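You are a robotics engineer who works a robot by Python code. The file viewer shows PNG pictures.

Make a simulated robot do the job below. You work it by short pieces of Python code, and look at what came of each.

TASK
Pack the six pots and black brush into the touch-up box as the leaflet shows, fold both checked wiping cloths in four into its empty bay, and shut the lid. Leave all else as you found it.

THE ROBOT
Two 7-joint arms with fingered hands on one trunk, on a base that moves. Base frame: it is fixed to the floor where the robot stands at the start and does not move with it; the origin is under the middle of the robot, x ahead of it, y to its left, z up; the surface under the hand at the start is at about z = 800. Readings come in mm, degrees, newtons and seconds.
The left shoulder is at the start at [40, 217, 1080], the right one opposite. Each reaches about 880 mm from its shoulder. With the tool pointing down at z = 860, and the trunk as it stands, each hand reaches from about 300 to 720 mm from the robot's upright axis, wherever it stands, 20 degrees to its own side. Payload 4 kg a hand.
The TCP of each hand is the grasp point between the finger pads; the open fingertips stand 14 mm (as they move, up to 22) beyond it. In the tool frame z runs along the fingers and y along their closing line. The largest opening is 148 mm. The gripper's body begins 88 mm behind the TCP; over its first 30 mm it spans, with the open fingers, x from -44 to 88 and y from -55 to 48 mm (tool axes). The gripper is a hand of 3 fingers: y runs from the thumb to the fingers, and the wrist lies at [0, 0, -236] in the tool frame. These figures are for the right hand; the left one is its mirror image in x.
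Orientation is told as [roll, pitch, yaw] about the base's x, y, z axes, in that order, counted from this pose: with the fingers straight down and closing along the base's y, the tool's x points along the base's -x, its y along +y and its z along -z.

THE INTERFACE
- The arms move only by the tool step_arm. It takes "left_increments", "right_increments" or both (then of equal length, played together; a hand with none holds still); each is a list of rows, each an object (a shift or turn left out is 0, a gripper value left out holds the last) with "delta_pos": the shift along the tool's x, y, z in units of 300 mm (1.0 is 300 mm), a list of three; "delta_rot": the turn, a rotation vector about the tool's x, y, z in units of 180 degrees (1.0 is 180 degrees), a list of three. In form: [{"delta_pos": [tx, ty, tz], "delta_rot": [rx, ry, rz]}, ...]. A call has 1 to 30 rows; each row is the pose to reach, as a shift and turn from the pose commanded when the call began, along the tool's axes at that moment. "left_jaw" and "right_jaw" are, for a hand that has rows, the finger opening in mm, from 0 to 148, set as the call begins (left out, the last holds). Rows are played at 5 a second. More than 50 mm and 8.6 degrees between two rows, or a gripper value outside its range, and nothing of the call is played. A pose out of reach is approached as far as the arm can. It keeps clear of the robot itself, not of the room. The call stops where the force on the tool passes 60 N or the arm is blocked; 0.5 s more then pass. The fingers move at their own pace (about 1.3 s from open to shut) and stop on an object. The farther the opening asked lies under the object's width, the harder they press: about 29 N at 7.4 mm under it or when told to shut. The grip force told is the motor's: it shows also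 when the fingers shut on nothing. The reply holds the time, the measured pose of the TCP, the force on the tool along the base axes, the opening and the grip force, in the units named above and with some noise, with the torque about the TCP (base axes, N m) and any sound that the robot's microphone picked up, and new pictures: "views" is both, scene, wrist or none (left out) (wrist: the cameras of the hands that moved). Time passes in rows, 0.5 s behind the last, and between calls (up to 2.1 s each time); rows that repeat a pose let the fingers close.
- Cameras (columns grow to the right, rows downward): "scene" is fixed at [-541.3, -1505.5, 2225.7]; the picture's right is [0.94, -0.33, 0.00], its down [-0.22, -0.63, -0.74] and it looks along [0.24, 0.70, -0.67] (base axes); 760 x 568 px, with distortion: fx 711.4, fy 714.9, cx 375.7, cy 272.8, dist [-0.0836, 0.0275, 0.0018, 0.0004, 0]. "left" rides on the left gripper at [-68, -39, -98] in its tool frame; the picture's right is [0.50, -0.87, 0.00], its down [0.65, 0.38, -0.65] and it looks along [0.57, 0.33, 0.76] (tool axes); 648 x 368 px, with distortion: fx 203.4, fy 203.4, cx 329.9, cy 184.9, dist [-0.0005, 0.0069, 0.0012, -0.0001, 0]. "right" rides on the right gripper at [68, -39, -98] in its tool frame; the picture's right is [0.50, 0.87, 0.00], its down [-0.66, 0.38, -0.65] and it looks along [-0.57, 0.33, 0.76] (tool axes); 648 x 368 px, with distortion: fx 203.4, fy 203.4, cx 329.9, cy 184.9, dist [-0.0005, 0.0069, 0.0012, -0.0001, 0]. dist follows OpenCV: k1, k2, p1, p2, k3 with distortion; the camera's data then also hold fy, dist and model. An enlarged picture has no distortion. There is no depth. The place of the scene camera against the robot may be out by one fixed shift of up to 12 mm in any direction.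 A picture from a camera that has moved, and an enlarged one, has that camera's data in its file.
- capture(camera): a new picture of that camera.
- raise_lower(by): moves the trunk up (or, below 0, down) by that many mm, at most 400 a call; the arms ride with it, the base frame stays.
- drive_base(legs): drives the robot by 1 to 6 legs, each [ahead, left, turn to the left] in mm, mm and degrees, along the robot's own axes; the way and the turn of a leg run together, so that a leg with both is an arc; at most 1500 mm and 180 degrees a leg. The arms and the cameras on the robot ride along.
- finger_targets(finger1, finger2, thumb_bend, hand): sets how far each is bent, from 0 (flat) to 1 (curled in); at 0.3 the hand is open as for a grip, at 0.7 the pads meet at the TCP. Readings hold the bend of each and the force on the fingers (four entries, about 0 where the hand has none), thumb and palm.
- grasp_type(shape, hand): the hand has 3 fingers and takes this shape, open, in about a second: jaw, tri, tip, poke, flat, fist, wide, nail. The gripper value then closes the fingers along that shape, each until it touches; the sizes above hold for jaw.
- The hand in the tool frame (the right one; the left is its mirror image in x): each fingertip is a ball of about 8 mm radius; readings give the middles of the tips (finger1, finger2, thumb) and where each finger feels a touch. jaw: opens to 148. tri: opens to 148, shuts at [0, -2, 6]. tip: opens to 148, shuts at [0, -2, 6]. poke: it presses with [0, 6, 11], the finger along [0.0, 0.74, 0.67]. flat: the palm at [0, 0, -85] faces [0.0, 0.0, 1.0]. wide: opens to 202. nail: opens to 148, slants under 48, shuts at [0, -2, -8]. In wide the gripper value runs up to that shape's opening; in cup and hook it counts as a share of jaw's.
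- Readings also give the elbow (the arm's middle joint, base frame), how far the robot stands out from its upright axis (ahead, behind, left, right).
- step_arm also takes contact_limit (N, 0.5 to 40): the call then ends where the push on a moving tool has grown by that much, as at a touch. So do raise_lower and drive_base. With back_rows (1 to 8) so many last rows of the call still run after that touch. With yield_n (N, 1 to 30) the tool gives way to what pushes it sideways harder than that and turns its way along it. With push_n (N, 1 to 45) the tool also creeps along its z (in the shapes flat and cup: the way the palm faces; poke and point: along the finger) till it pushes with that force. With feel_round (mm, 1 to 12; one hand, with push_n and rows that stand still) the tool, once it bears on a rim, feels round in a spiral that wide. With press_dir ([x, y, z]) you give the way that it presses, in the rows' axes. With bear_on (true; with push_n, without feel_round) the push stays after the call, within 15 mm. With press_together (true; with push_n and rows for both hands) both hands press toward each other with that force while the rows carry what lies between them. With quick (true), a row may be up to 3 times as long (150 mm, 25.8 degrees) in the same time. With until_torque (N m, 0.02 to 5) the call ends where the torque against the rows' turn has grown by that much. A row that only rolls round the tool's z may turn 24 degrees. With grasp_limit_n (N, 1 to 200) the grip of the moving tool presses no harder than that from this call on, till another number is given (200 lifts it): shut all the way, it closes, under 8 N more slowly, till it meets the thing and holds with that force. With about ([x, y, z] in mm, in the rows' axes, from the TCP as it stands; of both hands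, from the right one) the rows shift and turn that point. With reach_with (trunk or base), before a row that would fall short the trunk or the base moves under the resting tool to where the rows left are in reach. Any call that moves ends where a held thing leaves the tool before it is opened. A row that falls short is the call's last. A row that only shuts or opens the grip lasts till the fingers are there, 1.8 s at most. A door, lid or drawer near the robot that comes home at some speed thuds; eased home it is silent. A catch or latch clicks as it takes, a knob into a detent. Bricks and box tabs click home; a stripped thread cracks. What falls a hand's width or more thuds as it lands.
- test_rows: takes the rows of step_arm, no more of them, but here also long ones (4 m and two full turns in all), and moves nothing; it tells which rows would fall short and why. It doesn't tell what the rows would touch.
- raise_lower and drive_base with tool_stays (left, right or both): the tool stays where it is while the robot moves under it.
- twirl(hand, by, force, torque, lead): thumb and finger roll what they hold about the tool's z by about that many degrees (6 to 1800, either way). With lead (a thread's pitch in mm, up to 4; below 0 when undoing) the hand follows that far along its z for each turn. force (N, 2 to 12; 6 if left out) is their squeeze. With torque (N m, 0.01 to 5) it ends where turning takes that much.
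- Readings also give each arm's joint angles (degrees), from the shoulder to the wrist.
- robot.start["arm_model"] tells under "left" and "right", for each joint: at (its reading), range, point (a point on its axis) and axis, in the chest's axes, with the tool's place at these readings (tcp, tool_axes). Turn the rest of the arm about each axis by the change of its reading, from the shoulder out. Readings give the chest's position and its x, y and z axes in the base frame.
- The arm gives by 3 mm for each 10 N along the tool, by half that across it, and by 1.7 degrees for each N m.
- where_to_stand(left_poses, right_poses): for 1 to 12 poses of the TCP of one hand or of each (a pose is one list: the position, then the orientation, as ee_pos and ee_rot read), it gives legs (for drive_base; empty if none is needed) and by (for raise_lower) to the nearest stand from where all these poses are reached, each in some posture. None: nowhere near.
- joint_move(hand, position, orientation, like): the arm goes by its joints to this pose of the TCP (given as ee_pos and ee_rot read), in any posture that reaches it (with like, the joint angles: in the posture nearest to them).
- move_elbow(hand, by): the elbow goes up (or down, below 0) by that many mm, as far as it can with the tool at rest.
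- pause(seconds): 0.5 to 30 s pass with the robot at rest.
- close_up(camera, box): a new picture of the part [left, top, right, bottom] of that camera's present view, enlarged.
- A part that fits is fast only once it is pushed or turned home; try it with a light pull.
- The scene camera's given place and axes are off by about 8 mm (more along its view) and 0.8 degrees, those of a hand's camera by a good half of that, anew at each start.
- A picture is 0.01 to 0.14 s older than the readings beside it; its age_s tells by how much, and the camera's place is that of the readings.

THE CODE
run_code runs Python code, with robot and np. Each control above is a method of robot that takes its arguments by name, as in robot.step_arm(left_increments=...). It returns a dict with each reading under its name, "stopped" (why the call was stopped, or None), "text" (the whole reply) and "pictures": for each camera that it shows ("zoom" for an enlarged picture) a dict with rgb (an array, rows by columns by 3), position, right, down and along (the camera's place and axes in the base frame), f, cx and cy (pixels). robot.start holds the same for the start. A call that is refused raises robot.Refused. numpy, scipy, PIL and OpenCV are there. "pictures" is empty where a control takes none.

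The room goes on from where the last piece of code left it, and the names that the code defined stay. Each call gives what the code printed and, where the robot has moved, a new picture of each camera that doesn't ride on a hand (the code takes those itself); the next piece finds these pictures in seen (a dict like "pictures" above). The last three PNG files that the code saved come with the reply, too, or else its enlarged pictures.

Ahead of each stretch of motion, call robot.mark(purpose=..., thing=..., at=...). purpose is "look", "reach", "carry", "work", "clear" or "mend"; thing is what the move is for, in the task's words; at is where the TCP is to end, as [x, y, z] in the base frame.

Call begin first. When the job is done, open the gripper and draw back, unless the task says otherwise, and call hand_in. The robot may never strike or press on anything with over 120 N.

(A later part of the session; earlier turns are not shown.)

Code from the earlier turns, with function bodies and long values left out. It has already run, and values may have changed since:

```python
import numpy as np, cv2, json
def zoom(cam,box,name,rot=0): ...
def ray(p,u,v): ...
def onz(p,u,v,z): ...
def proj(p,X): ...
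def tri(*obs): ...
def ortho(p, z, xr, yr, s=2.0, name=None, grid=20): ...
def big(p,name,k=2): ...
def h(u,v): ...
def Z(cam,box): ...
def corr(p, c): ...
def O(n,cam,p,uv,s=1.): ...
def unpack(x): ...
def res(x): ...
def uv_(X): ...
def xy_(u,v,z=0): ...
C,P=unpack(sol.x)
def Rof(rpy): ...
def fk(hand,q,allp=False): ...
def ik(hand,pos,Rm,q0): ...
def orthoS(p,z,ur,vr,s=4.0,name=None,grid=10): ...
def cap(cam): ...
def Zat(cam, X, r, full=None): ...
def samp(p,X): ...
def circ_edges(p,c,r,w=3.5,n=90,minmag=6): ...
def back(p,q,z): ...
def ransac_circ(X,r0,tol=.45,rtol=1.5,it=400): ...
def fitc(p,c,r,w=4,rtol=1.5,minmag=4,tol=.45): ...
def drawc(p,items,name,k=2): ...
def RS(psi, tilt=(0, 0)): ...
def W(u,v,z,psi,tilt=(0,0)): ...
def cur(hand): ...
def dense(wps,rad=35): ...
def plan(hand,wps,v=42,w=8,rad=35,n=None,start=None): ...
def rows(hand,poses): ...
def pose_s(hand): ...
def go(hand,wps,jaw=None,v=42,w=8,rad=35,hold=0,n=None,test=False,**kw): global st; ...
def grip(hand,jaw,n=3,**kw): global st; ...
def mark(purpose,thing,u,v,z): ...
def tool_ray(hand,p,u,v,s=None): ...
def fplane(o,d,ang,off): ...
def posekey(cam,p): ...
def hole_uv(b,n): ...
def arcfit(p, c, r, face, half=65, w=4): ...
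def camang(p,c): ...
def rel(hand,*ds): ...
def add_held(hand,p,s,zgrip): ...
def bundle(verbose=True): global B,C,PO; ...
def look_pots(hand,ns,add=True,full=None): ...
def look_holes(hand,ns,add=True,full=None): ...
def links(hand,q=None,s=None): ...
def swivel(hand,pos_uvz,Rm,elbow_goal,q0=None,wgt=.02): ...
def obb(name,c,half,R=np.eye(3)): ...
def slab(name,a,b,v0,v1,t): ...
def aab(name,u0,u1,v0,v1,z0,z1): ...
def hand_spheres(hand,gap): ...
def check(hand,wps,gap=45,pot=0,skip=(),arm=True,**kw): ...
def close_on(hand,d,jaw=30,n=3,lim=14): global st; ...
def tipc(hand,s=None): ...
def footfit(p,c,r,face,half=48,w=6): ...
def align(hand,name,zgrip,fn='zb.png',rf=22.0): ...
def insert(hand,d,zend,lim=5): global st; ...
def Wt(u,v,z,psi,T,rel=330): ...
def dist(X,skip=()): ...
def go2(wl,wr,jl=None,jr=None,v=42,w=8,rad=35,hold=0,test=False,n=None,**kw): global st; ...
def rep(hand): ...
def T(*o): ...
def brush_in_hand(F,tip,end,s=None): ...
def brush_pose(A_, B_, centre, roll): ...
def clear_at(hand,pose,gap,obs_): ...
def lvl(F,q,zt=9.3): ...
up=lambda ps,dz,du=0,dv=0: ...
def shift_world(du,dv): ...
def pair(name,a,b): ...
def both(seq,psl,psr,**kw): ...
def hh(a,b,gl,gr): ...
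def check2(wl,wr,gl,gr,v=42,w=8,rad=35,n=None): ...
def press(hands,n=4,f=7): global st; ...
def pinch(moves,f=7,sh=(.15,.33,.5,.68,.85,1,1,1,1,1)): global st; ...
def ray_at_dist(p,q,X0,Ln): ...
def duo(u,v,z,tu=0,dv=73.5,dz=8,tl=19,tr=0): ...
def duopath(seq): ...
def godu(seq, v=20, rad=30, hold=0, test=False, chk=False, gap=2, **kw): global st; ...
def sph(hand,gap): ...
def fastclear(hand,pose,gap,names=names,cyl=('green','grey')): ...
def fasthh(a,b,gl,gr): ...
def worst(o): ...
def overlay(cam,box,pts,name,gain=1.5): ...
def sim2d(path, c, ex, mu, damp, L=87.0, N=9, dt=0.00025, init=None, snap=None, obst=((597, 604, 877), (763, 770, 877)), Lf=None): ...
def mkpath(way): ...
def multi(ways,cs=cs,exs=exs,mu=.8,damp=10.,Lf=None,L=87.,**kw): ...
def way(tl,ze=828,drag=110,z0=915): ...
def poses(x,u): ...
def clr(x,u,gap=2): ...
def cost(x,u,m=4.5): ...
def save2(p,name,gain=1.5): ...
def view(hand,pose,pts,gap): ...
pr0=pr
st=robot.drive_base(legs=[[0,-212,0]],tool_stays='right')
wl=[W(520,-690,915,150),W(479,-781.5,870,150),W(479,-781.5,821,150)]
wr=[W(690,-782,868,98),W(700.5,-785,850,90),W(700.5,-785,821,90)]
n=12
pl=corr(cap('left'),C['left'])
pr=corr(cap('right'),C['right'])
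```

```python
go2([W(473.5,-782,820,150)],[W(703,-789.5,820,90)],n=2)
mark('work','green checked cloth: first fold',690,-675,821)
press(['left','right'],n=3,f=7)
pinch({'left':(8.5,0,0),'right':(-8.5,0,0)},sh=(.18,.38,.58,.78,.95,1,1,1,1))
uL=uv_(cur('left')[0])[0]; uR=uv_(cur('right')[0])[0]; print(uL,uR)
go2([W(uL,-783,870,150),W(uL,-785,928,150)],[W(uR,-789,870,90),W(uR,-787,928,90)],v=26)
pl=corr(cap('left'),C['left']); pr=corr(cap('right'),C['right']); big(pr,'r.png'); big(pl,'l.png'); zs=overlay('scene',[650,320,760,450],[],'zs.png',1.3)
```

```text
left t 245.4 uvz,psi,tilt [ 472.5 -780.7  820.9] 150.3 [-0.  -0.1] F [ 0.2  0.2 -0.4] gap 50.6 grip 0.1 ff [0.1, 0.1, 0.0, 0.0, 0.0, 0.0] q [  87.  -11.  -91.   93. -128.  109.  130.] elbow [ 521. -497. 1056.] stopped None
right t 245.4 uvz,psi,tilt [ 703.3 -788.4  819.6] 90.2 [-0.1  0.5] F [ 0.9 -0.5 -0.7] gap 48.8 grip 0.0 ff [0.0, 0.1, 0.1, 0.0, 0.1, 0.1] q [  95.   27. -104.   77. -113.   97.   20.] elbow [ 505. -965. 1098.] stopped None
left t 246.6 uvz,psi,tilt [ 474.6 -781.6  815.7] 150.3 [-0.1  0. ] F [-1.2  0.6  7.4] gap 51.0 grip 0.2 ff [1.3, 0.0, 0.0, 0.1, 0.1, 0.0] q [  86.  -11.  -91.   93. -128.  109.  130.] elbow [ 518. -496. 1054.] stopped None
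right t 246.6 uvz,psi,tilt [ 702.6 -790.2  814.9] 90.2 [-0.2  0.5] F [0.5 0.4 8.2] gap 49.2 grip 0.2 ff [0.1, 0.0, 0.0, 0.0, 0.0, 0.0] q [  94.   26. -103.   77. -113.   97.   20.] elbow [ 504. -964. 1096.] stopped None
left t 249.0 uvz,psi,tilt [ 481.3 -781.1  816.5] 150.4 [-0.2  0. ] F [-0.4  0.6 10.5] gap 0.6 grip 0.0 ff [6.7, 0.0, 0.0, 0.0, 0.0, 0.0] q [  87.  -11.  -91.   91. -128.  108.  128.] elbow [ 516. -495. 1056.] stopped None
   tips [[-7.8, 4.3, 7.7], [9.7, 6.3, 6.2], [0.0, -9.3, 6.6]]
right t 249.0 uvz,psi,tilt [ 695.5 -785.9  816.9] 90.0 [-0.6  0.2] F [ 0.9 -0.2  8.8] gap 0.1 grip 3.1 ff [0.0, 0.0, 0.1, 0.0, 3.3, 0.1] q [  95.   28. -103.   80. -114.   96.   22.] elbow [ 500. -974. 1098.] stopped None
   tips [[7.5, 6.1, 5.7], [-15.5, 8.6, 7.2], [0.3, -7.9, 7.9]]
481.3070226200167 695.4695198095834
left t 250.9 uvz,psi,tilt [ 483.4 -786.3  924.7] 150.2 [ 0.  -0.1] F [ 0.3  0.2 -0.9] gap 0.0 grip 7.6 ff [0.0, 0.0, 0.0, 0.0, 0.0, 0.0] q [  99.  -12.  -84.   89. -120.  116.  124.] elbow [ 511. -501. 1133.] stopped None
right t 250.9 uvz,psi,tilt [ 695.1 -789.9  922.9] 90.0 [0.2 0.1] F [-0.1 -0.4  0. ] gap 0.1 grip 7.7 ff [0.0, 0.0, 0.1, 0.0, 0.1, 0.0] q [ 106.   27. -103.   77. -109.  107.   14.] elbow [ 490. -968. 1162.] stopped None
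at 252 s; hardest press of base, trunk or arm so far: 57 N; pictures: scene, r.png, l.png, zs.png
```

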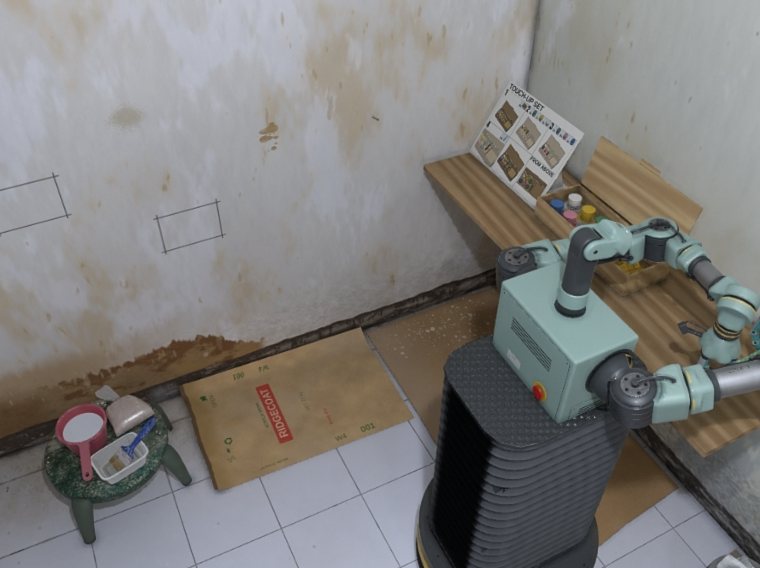

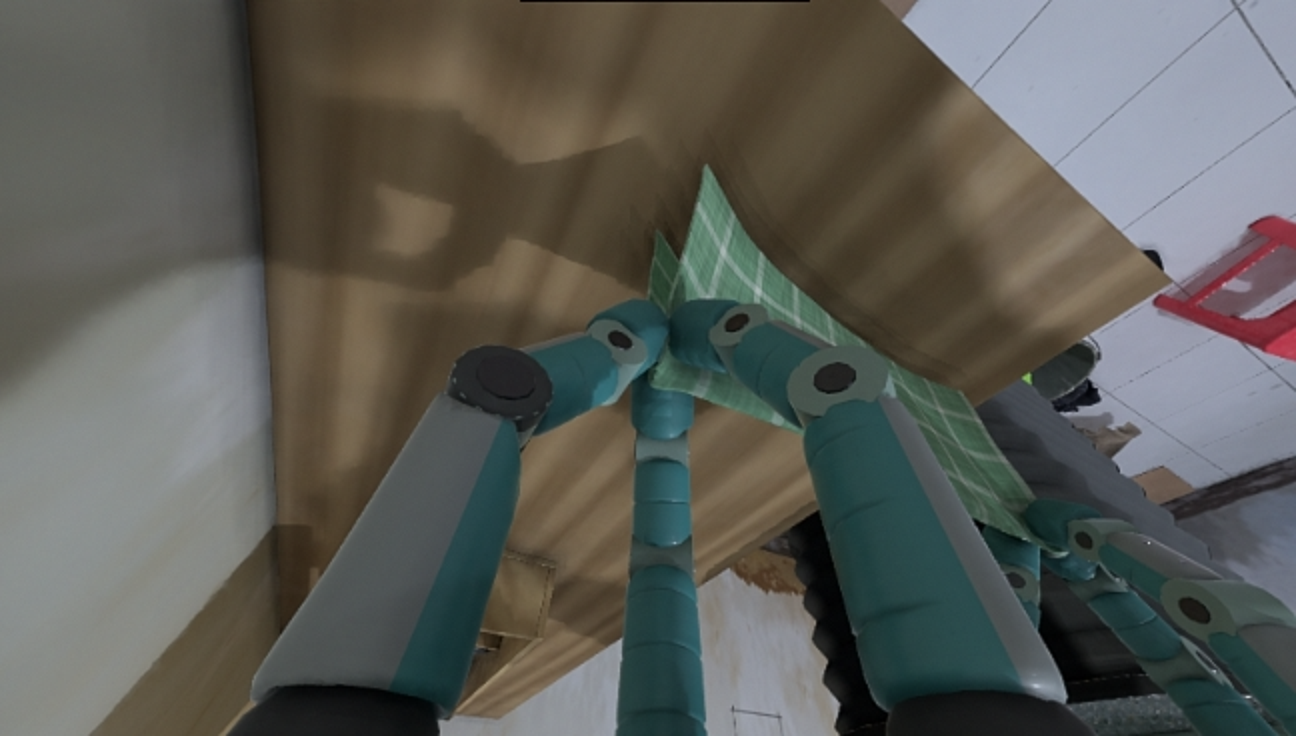

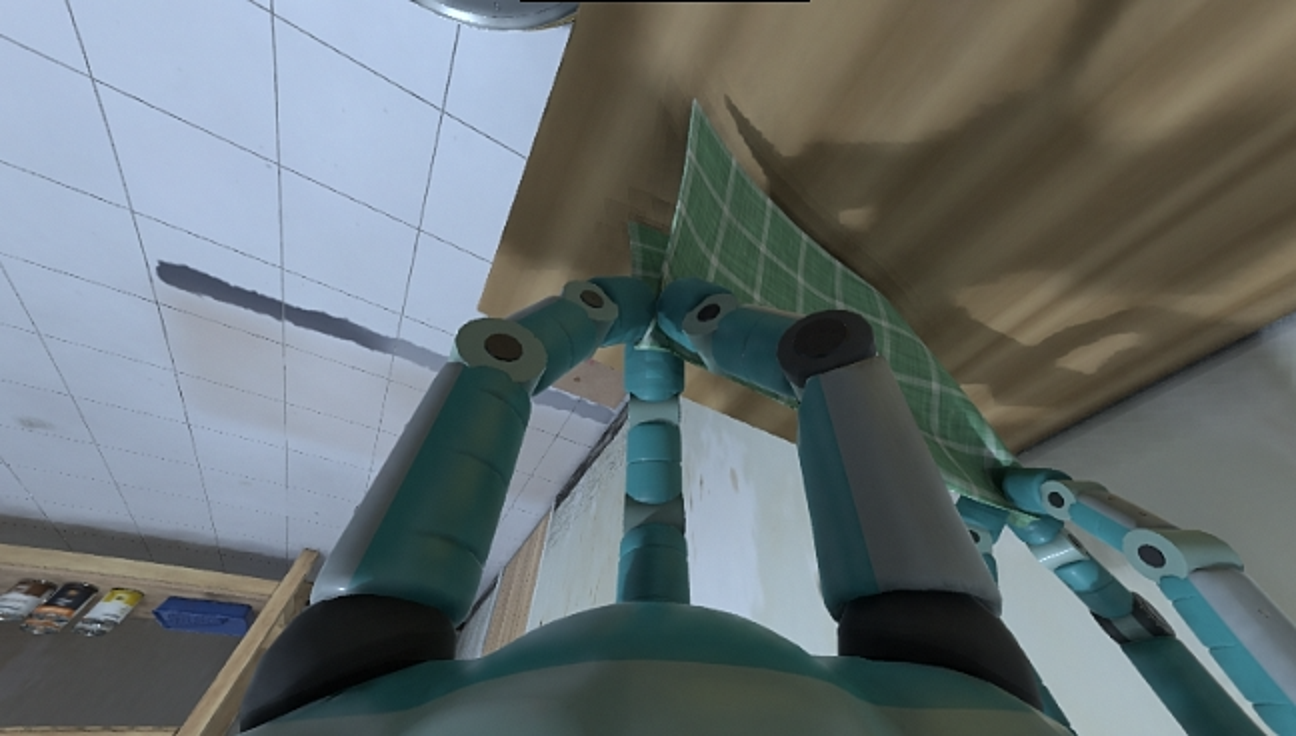

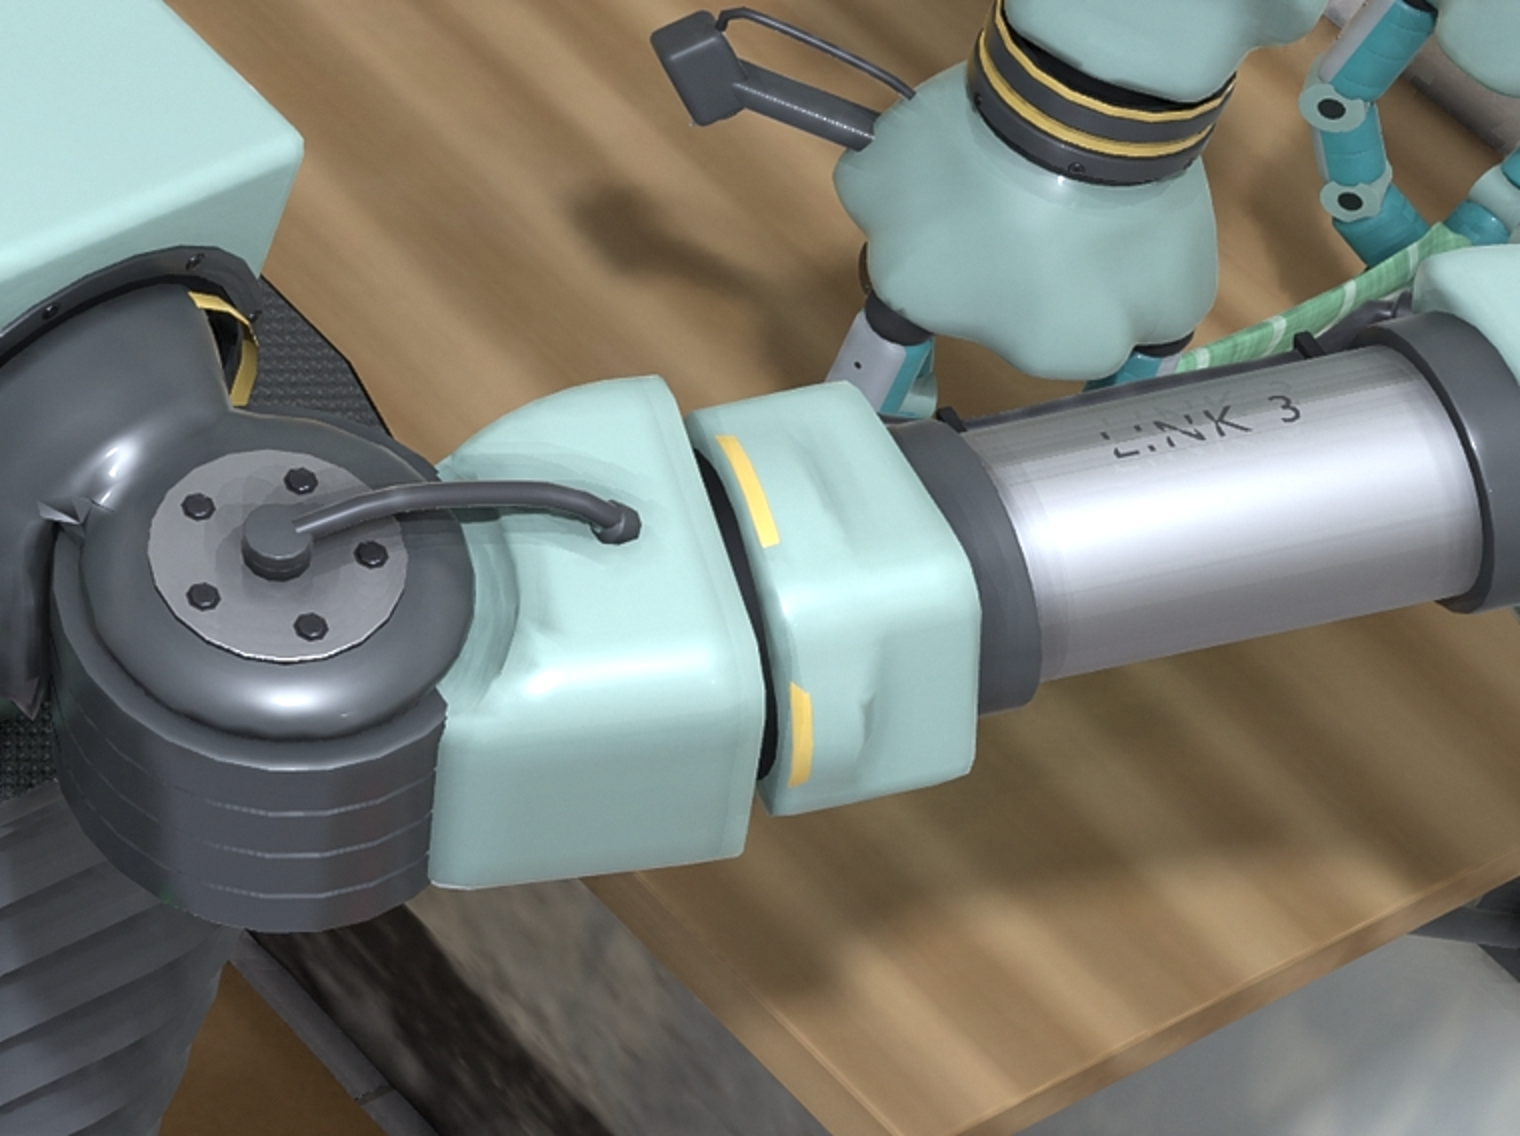

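```python
v0=-787; uL=482.5; uR=695
both([(v0+8,915,0),(v0+40,903,2),(v0+74,879,6),(v0+122,822,10)],150,90,v=17,rad=25)
pl=corr(cap('left'),C['left']); pr=corr(cap('right'),C['right']); big(pr,'r.png'); big(pl,'l.png')
pair('oR.png',orthoS(pl,802,(450,730),(-810,-630),s=3),orthoS(pr,802,(450,730),(-810,-630),s=3))
```

```text
left t 255.4 uvz,psi,tilt [ 481.  -664.6  822. ] 149.8 [0.2 9.9] F [ 0.4 -0.1 -0.5] gap 0.0 grip 7.4 ff [0.1, 0.0, 0.1, 0.0, 0.0, 0.0] q [  82.   13.  -86.  118. -130.  103.  132.] elbow [ 523. -344. 1028.] stopped None
right t 255.4 uvz,psi,tilt [ 694.5 -666.2  821.9] 89.8 [0.  9.8] F [-0.2 -0.8  0.8] gap 0.1 grip 7.2 ff [0.0, 0.0, 0.0, 0.0, 0.0, 0.0] q [  96.    5. -108.   66. -115.  104.   27.] elbow [ 529. -833. 1107.] stopped None
at 255 s; hardest press of base, trunk or arm so far: 57 N; pictures: scene, r.png, l.png, oR.png
```

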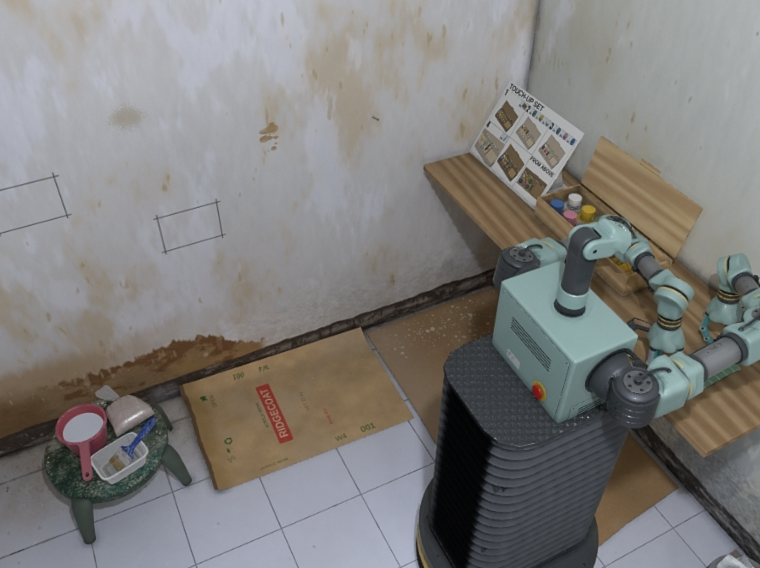

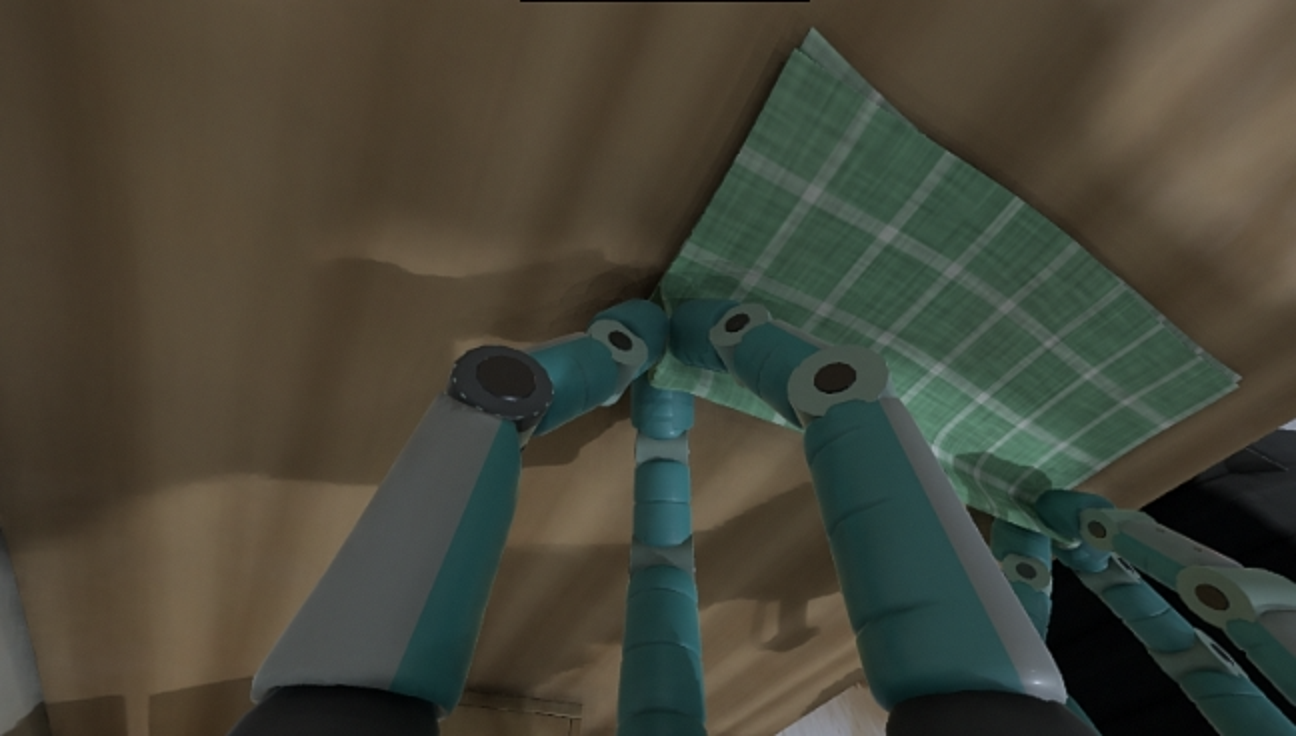

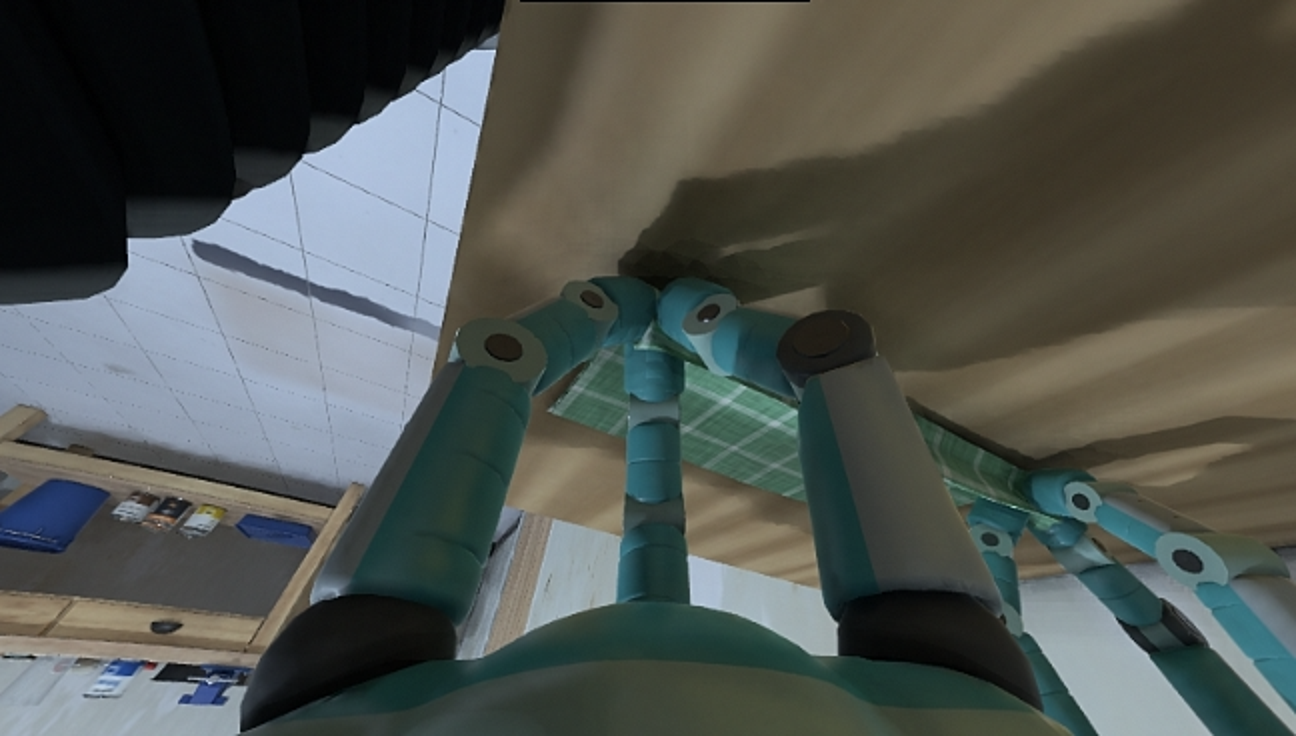

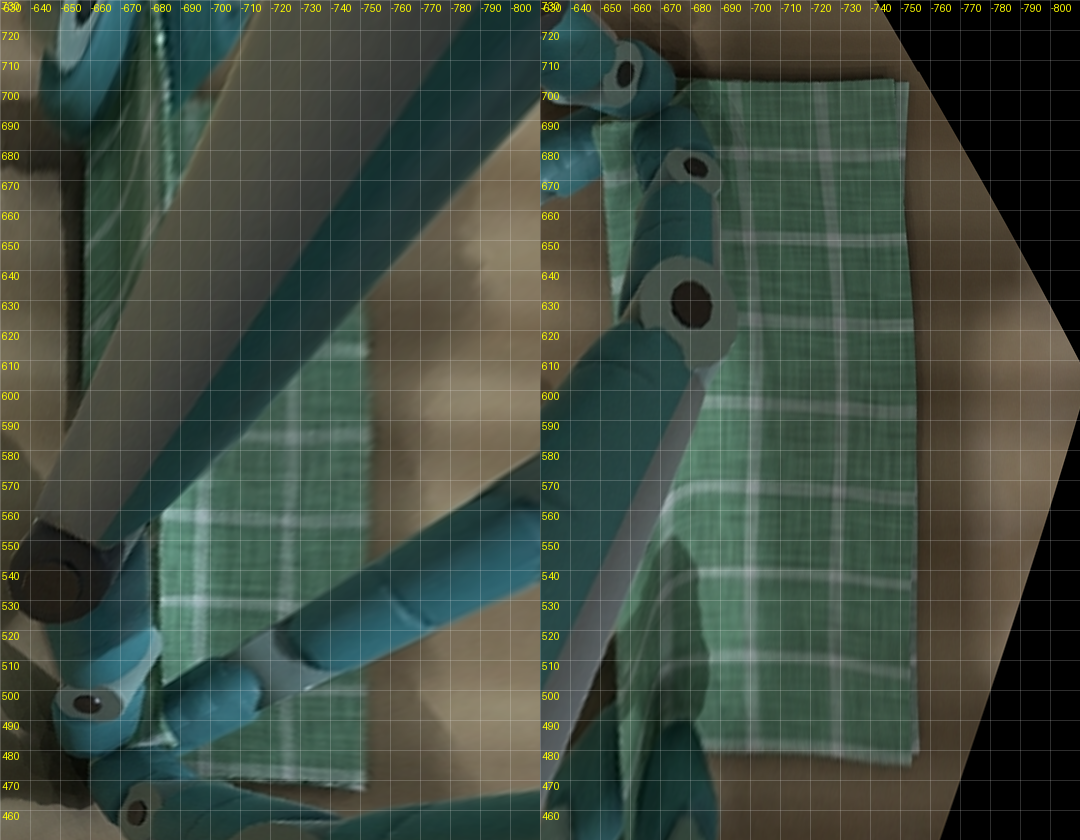

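```python
mark('clear','green checked cloth',585,-640,890)
go2([W(uL-2,v0+124,824,150,(0,10))],[W(uR+2,v0+124,824,90,(0,10))],jl=46,jr=46,n=1,hold=2)
mark('reach','green checked cloth: middle of the folded edge',585,-641,821)
wl=[W(uL-4,v0+132,865,150,(0,8)),W(530,-625,895,100),W(585,-628,885,60)]; wr=[W(uR+4,v0+130,865,90,(0,8)),W(670,-770,905,108),W(590,-815,900,120)]
n=14; print(min(fasthh(a,b,46,46) for a,b in zip(plan('left',wl,n=n),plan('right',wr,n=n))))
go2(wl,wr,n=n)
pl=corr(cap('left'),C['left']); pr=corr(cap('right'),C['right']); big(pr,'r.png'); big(pl,'l.png')
pair('oR.png',orthoS(pl,803,(450,730),(-790,-610),s=3),orthoS(pr,803,(450,730),(-790,-610),s=3))
```

```text
left t 256.4 uvz,psi,tilt [ 480.8 -663.2  823.5] 149.8 [-0.2 10.3] F [ 0.3  0.6 -1. ] gap 45.6 grip 0.1 ff [0.0, 0.0, 0.0, 0.0, 0.0, 0.0] q [  82.   14.  -86.  119. -130.  103.  133.] elbow [ 526. -337. 1028.] stopped None
right t 256.4 uvz,psi,tilt [ 696.9 -662.8  823.9] 89.9 [ 0.2 10.1] F [-0.2  0.  -0.5] gap 47.2 grip 0.1 ff [0.0, 0.0, 0.0, 0.0, 0.0, 0.1] q [  97.    4. -108.   64. -115.  105.   25.] elbow [ 524. -829. 1108.] stopped None
60.00455549790965
left t 259.7 uvz,psi,tilt [ 585.2 -628.1  884.1] 60.3 [0.1 0.2] F [-0.8  0.3 -0.3] gap 45.9 grip 0.1 ff [0.1, 0.0, 0.0, 0.0, 0.0, 0.0] q [ 102.   12.  -99.   96. -109.   99.   22.] elbow [ 523. -348. 1147.] stopped None
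right t 259.7 uvz,psi,tilt [ 591.1 -815.3  899.8] 120.2 [-0.3 -0.2] F [ 0.8 -0.6  0.2] gap 47.3 grip 0.0 ff [0.0, 0.1, 0.0, 0.1, 0.1, 0.0] q [ 108.   40. -104.  108. -109.  101.    3.] elbow [  449. -1044.  1159.] stopped None
at 260 s; hardest press of base, trunk or arm so far: 57 N; pictures: scene, r.png, l.png, oR.png
```

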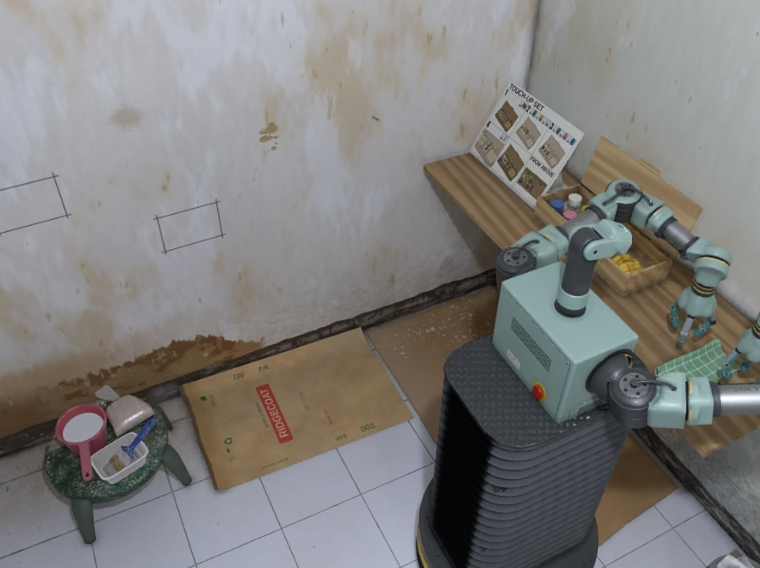

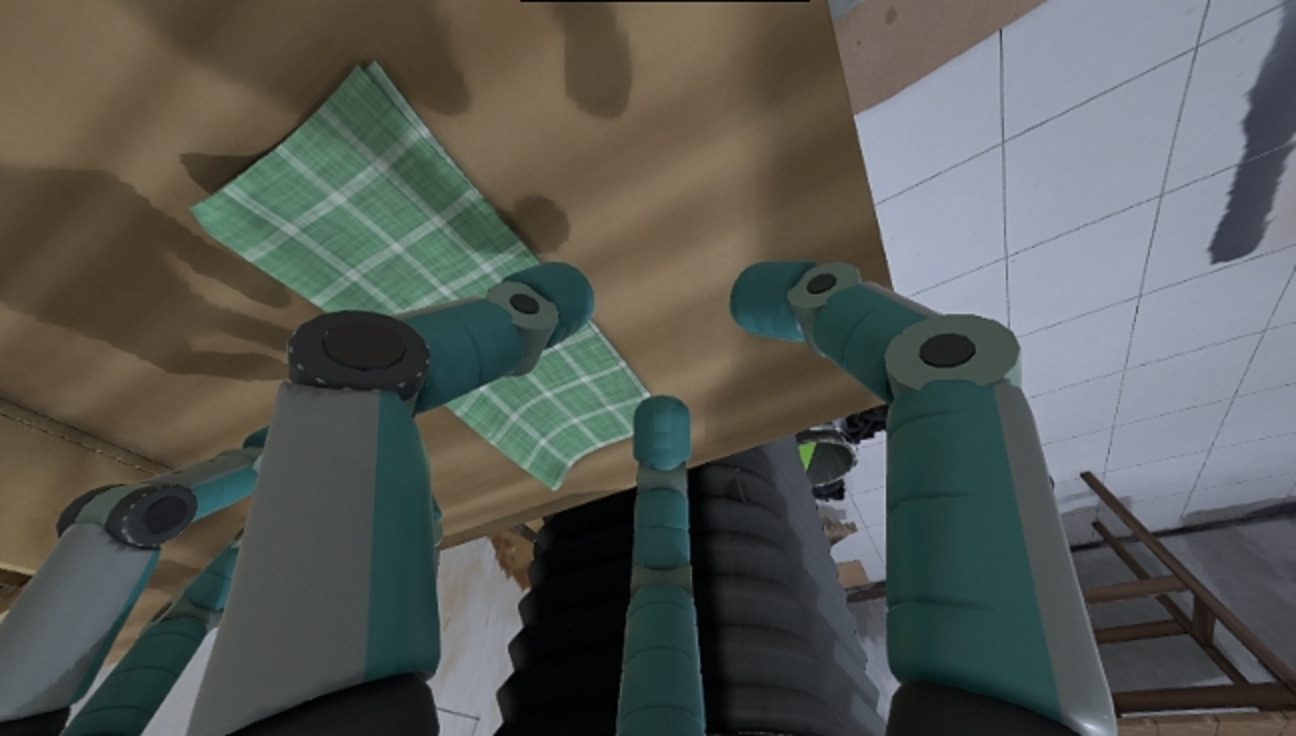

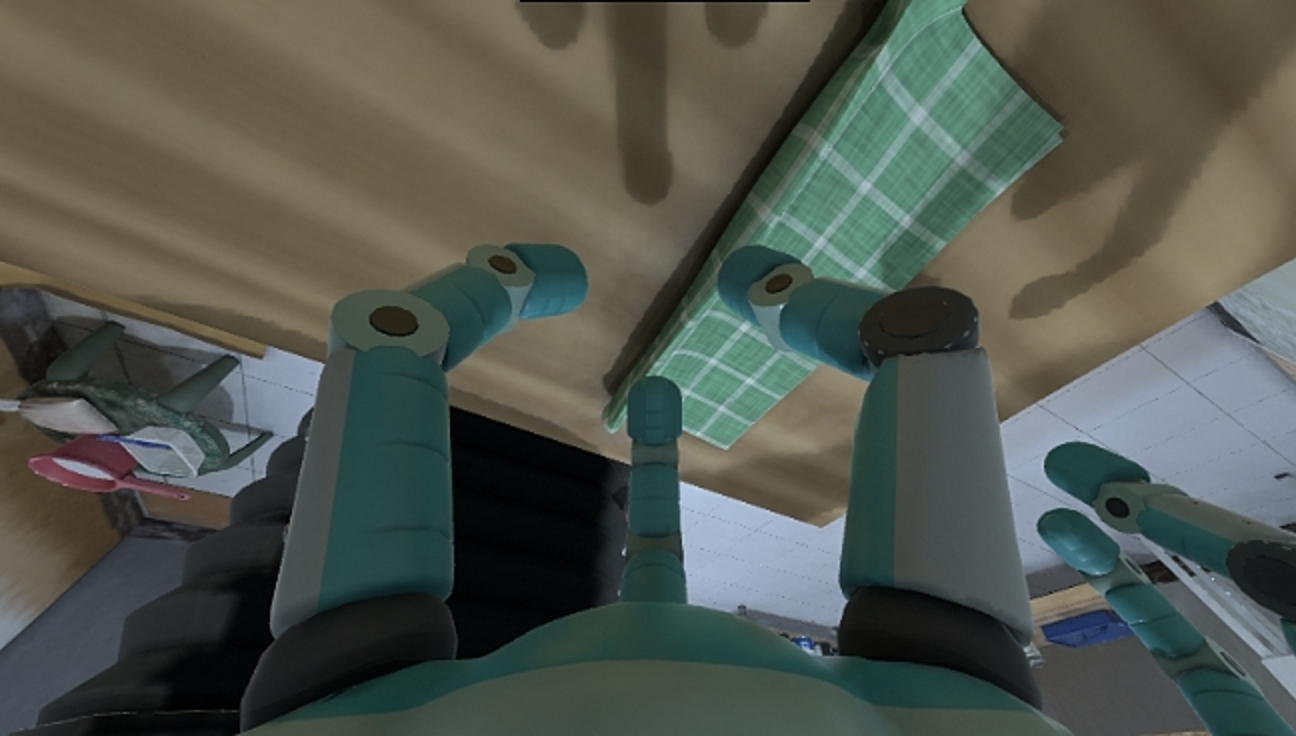

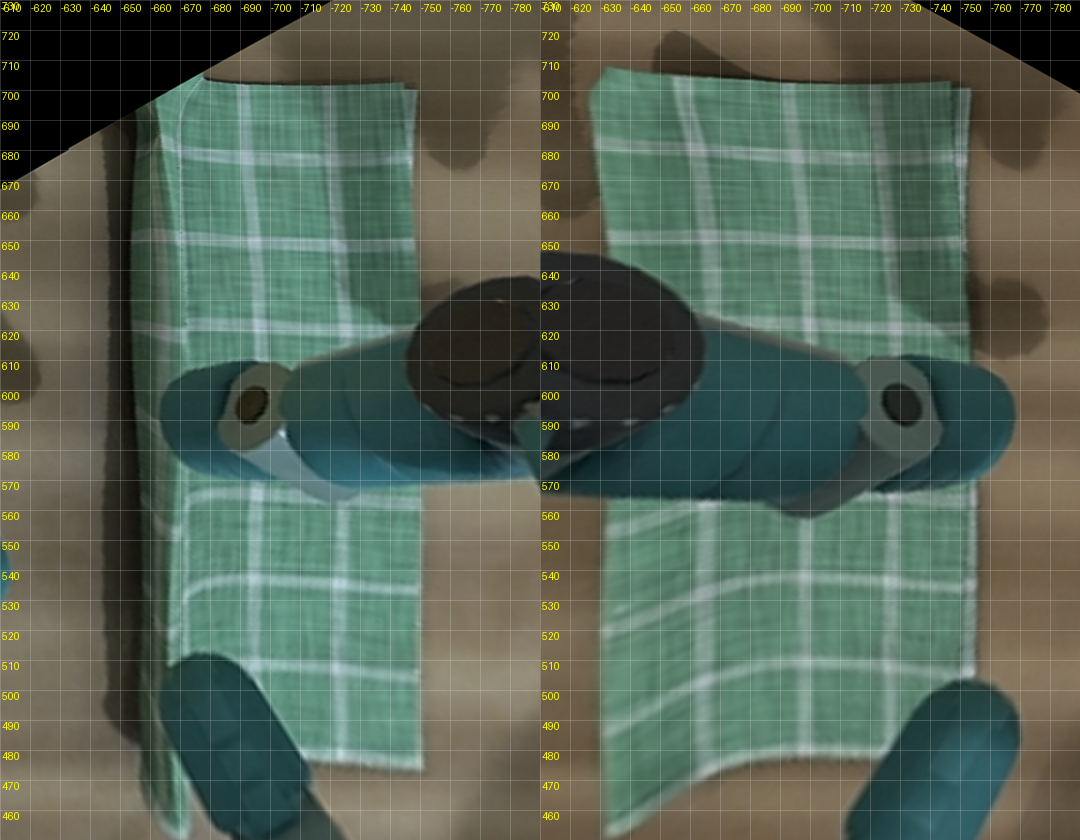

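```python
print('near ridge',T((pl,(612,432)),(pr,(557,490))))
print('x',T((pl,(866,187)),(pr,(393,240))),T((pl,(916,115)),(pr,(337,197))))
zs=overlay('scene',[645,325,735,392],[],'zs.png',1.2); zl=overlay('left',[290,0,520,230],[],'zl.png',1.3)
```

```text
near ridge (array([ 475.8, -661.3,  825.7]), [0.4, 0.4])
x (array([ 651.1, -697.2,  800. ]), [1.8, 1.8]) (array([ 678. , -692.8,  800.1]), [0.6, 0.6])
at 260 s; hardest press of base, trunk or arm so far: 57 N; pictures: zs.png, zl.png
```

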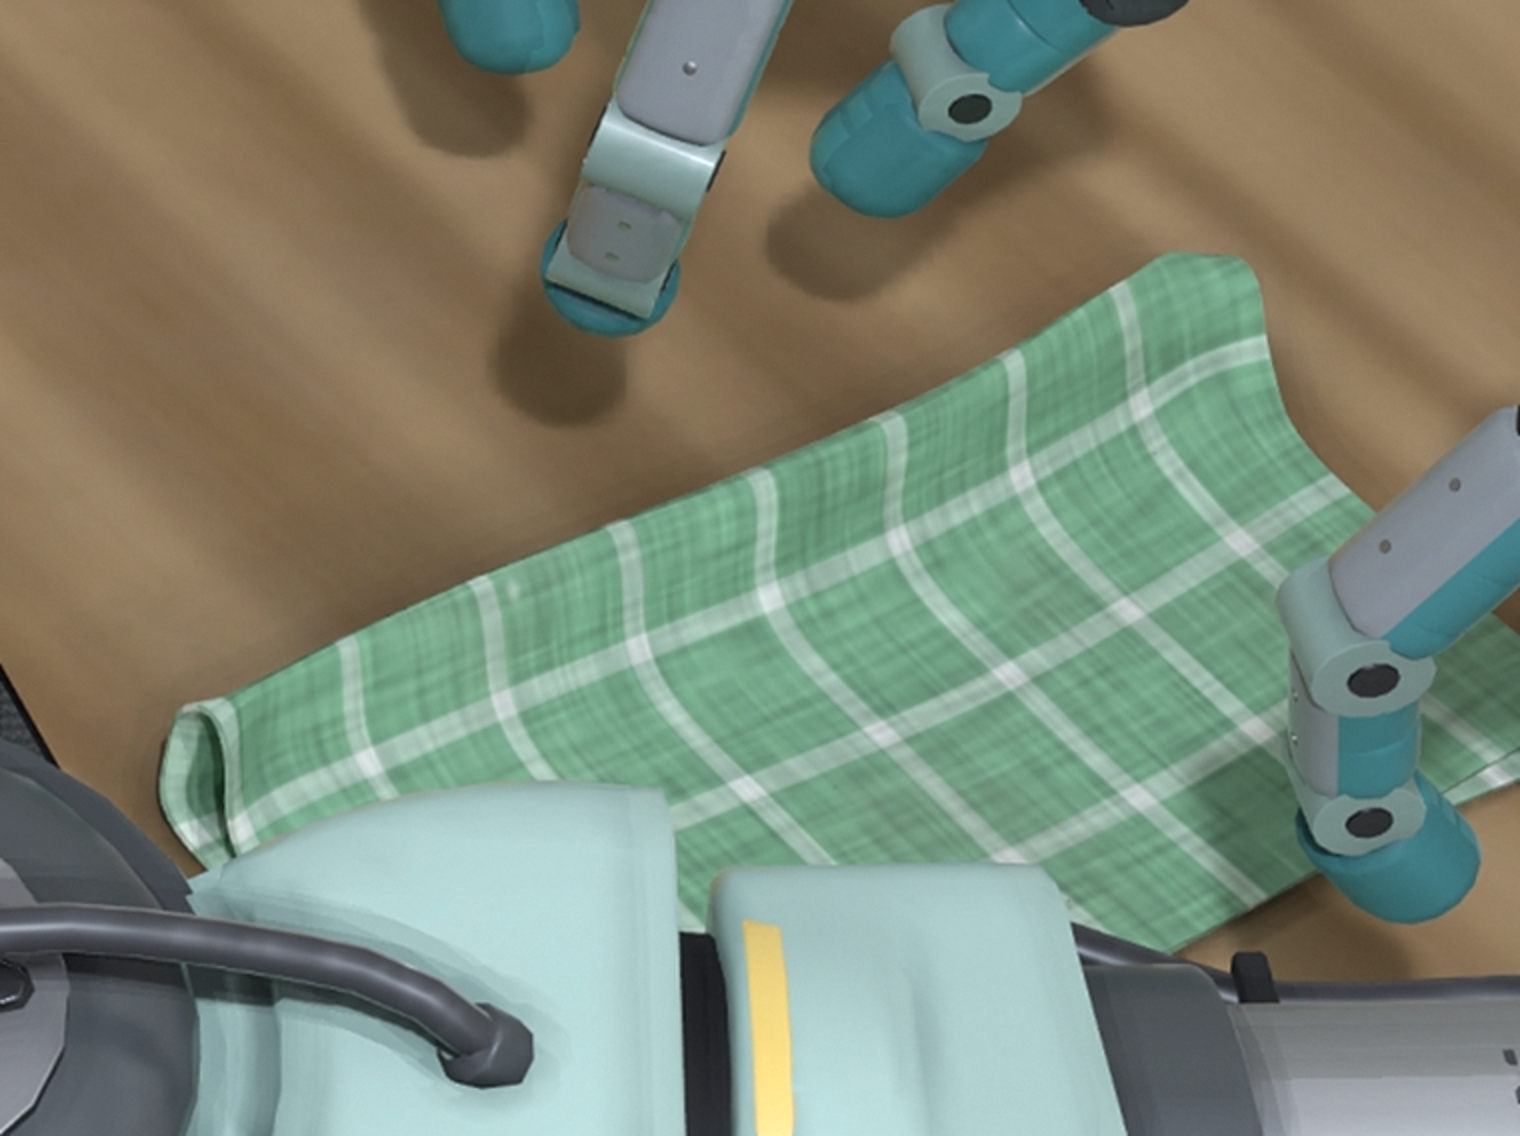

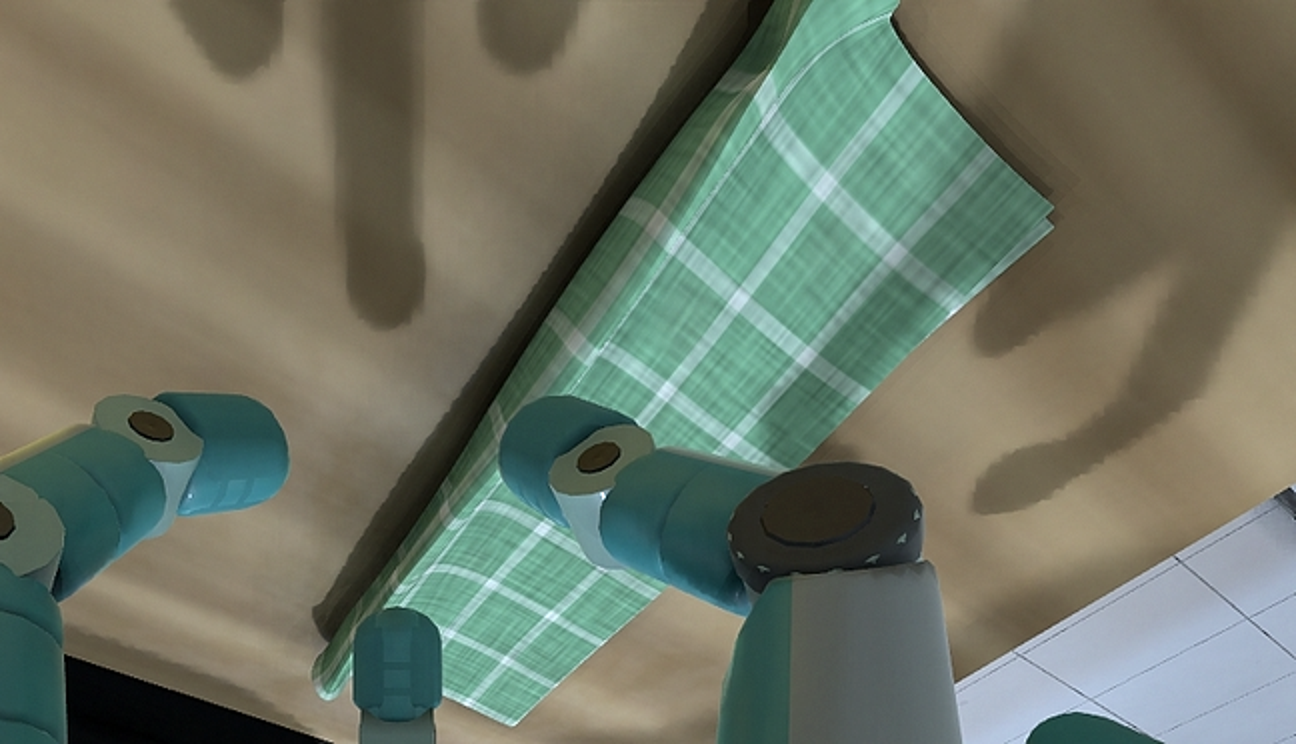

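```python
mark('reach','green checked cloth: middle of the open edge',580.5,-751,820)
wr=[W(581,-755,862,120),W(580.5,-751,826,120)]
print(min(fasthh(cur('left'),p,46,46) for p in plan('right',wr)))
go('right',wr,v=30)
pr=corr(cap('right'),C['right']); big(pr,'r.png'); orthoS(pr,802,(470,710),(-800,-680),s=4,name='oR.png')
p,R=cur('right'); print([uv_(p+R@t).round(1) for t in np.array(st['right_fingertips'])])
```

```text
13.56847770964012
right t 261.2 uvz,psi,tilt [ 580.  -750.7  826.3] 120.1 [0.1 0.1] F [ 0.1 -0.  -1.4] gap 47.2 grip 0.0 ff [0.0, 0.0, 0.0, 0.1, 0.0, 0.0] q [  98.   32. -104.  109. -115.   95.   17.] elbow [ 487. -996. 1115.] stopped None
[array([ 580.7, -781.7,  820.1]), array([ 553.8, -735.3,  820.3]), array([ 607. , -735.5,  820.9])]
at 261 s; hardest press of base, trunk or arm so far: 57 N; pictures: scene, r.png, oR.png
```

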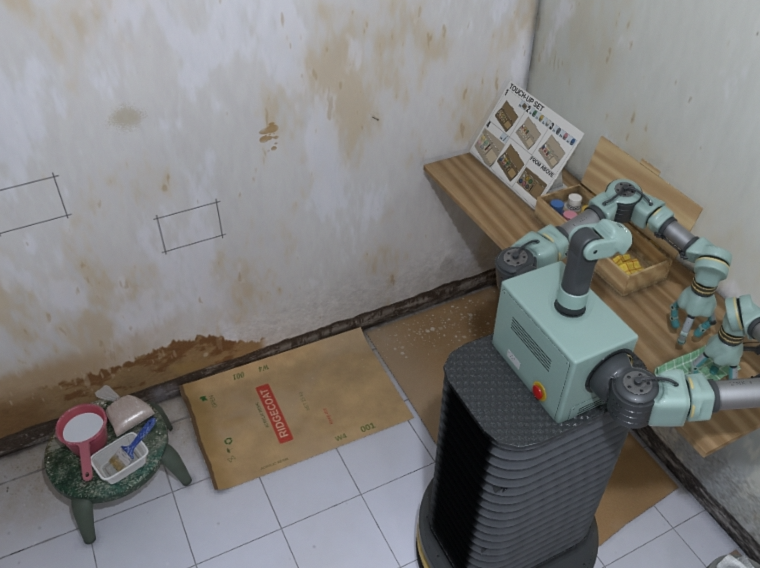

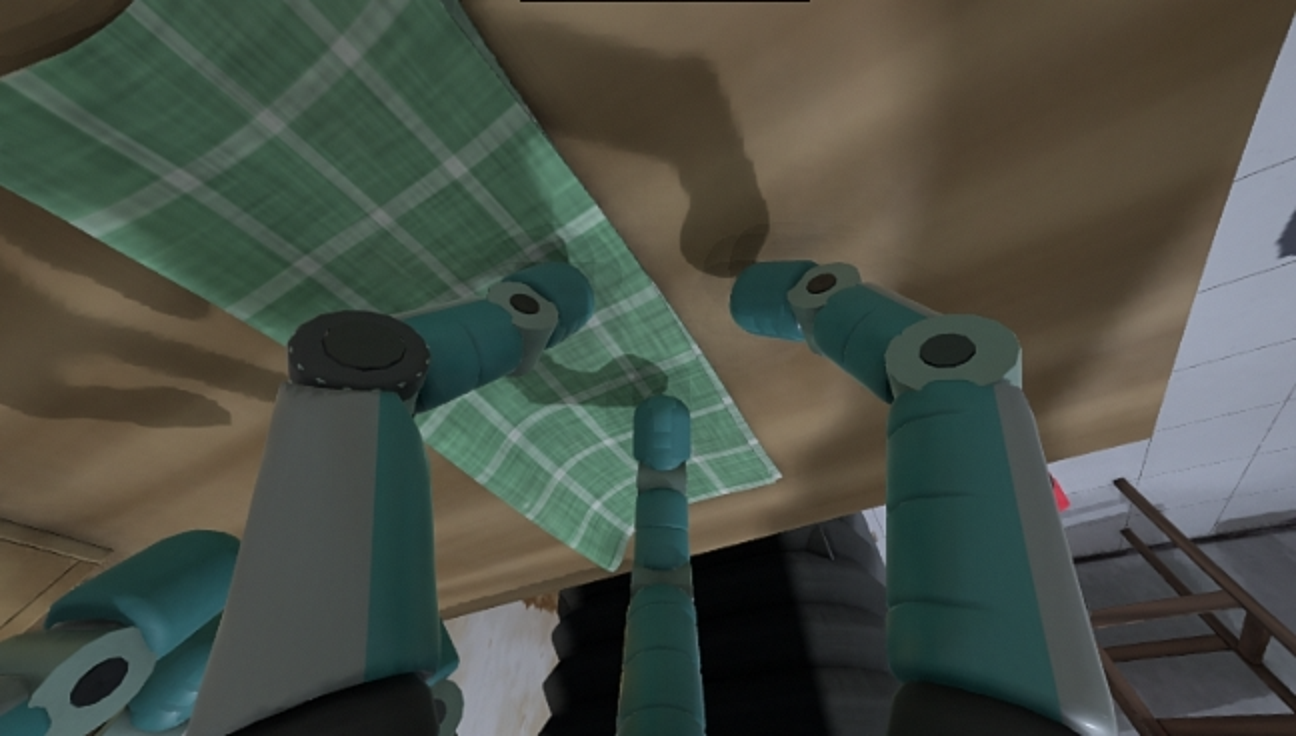

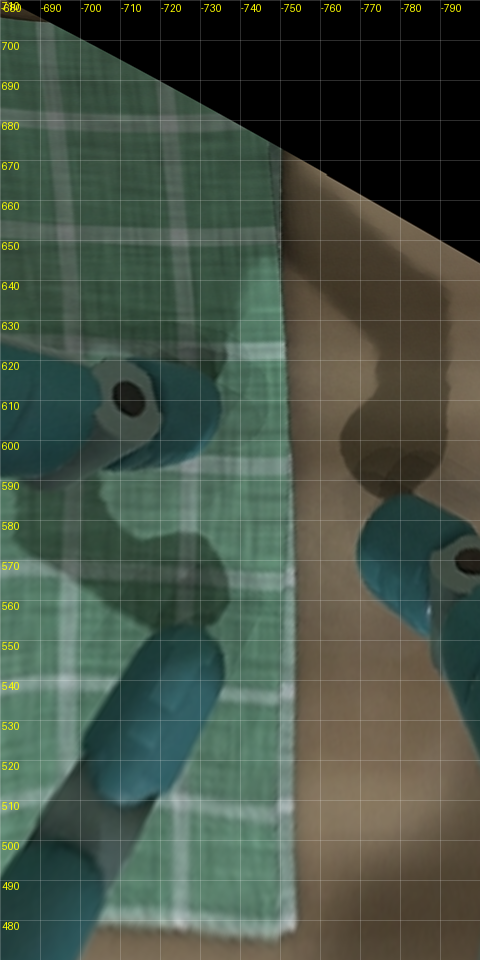

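```python
go('right',[W(582,-751,820,120)],n=1)
mark('work','green checked cloth: second fold',582,-744,818)
press(['right'],n=3,f=7)
pinch({'right':(0,8,0)},sh=(.18,.38,.58,.78,.95,1,1,1,1))
b=W(582,-744,823,120,(0,-20)); a=W(588,-660,828,60)
print(fasthh(a,b,46,1),fastclear('right',b,1,['shelf'],()))
wl=[W(586,-640,878,60),W(588,-660,862,60),W(588,-660,829,60)]; wr=[W(582,-744,823,120,(0,-20))]
pl_=plan('left',wl,n=8); pr_=plan('right',wr,n=4); pr_+=[pr_[-1]]*4
print([round(fasthh(x,y,46,1)) for x,y in zip(pl_,pr_)])
pr=corr(cap('right'),C['right']); big(pr,'r.png')
```

```text
right t 262.0 uvz,psi,tilt [ 581.6 -749.6  817.6] 120.1 [0.1 0.1] F [-0.7  0.2 -0.1] gap 47.2 grip 0.2 ff [0.0, 0.0, 0.0, 0.0, 0.0, 0.0] q [  97.   32. -104.  109. -116.   94.   17.] elbow [ 488. -994. 1107.] stopped None
right t 263.2 uvz,psi,tilt [ 582.8 -750.1  814.9] 120.2 [ 0.  -0.2] F [-1.8  0.5 10.2] gap 46.4 grip 6.2 ff [0.0, 0.1, 0.1, 0.0, 0.0, 0.1] q [  97.   32. -104.  109. -116.   94.   17.] elbow [ 489. -996. 1108.] stopped None
right t 265.6 uvz,psi,tilt [ 583.6 -742.7  811.9] 120.0 [-0.1 -0. ] F [-0.7  0.4  5.4] gap 20.5 grip 7.0 ff [0.1, 0.1, 0.1, 0.0, 0.0, 0.1] q [  96.   31. -104.  108. -116.   94.   18.] elbow [ 492. -990. 1107.] stopped None
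   tips [[10.5, 5.1, 3.5], [-8.9, 5.2, 2.3], [0.1, -12.3, 1.5]]
25.01620548228061 {'shelf': 6.29669320034202}
[24, 41, 41, 36, 30, 27, 26, 25]
at 266 s; hardest press of base, trunk or arm so far: 57 N; pictures: scene, r.png
```

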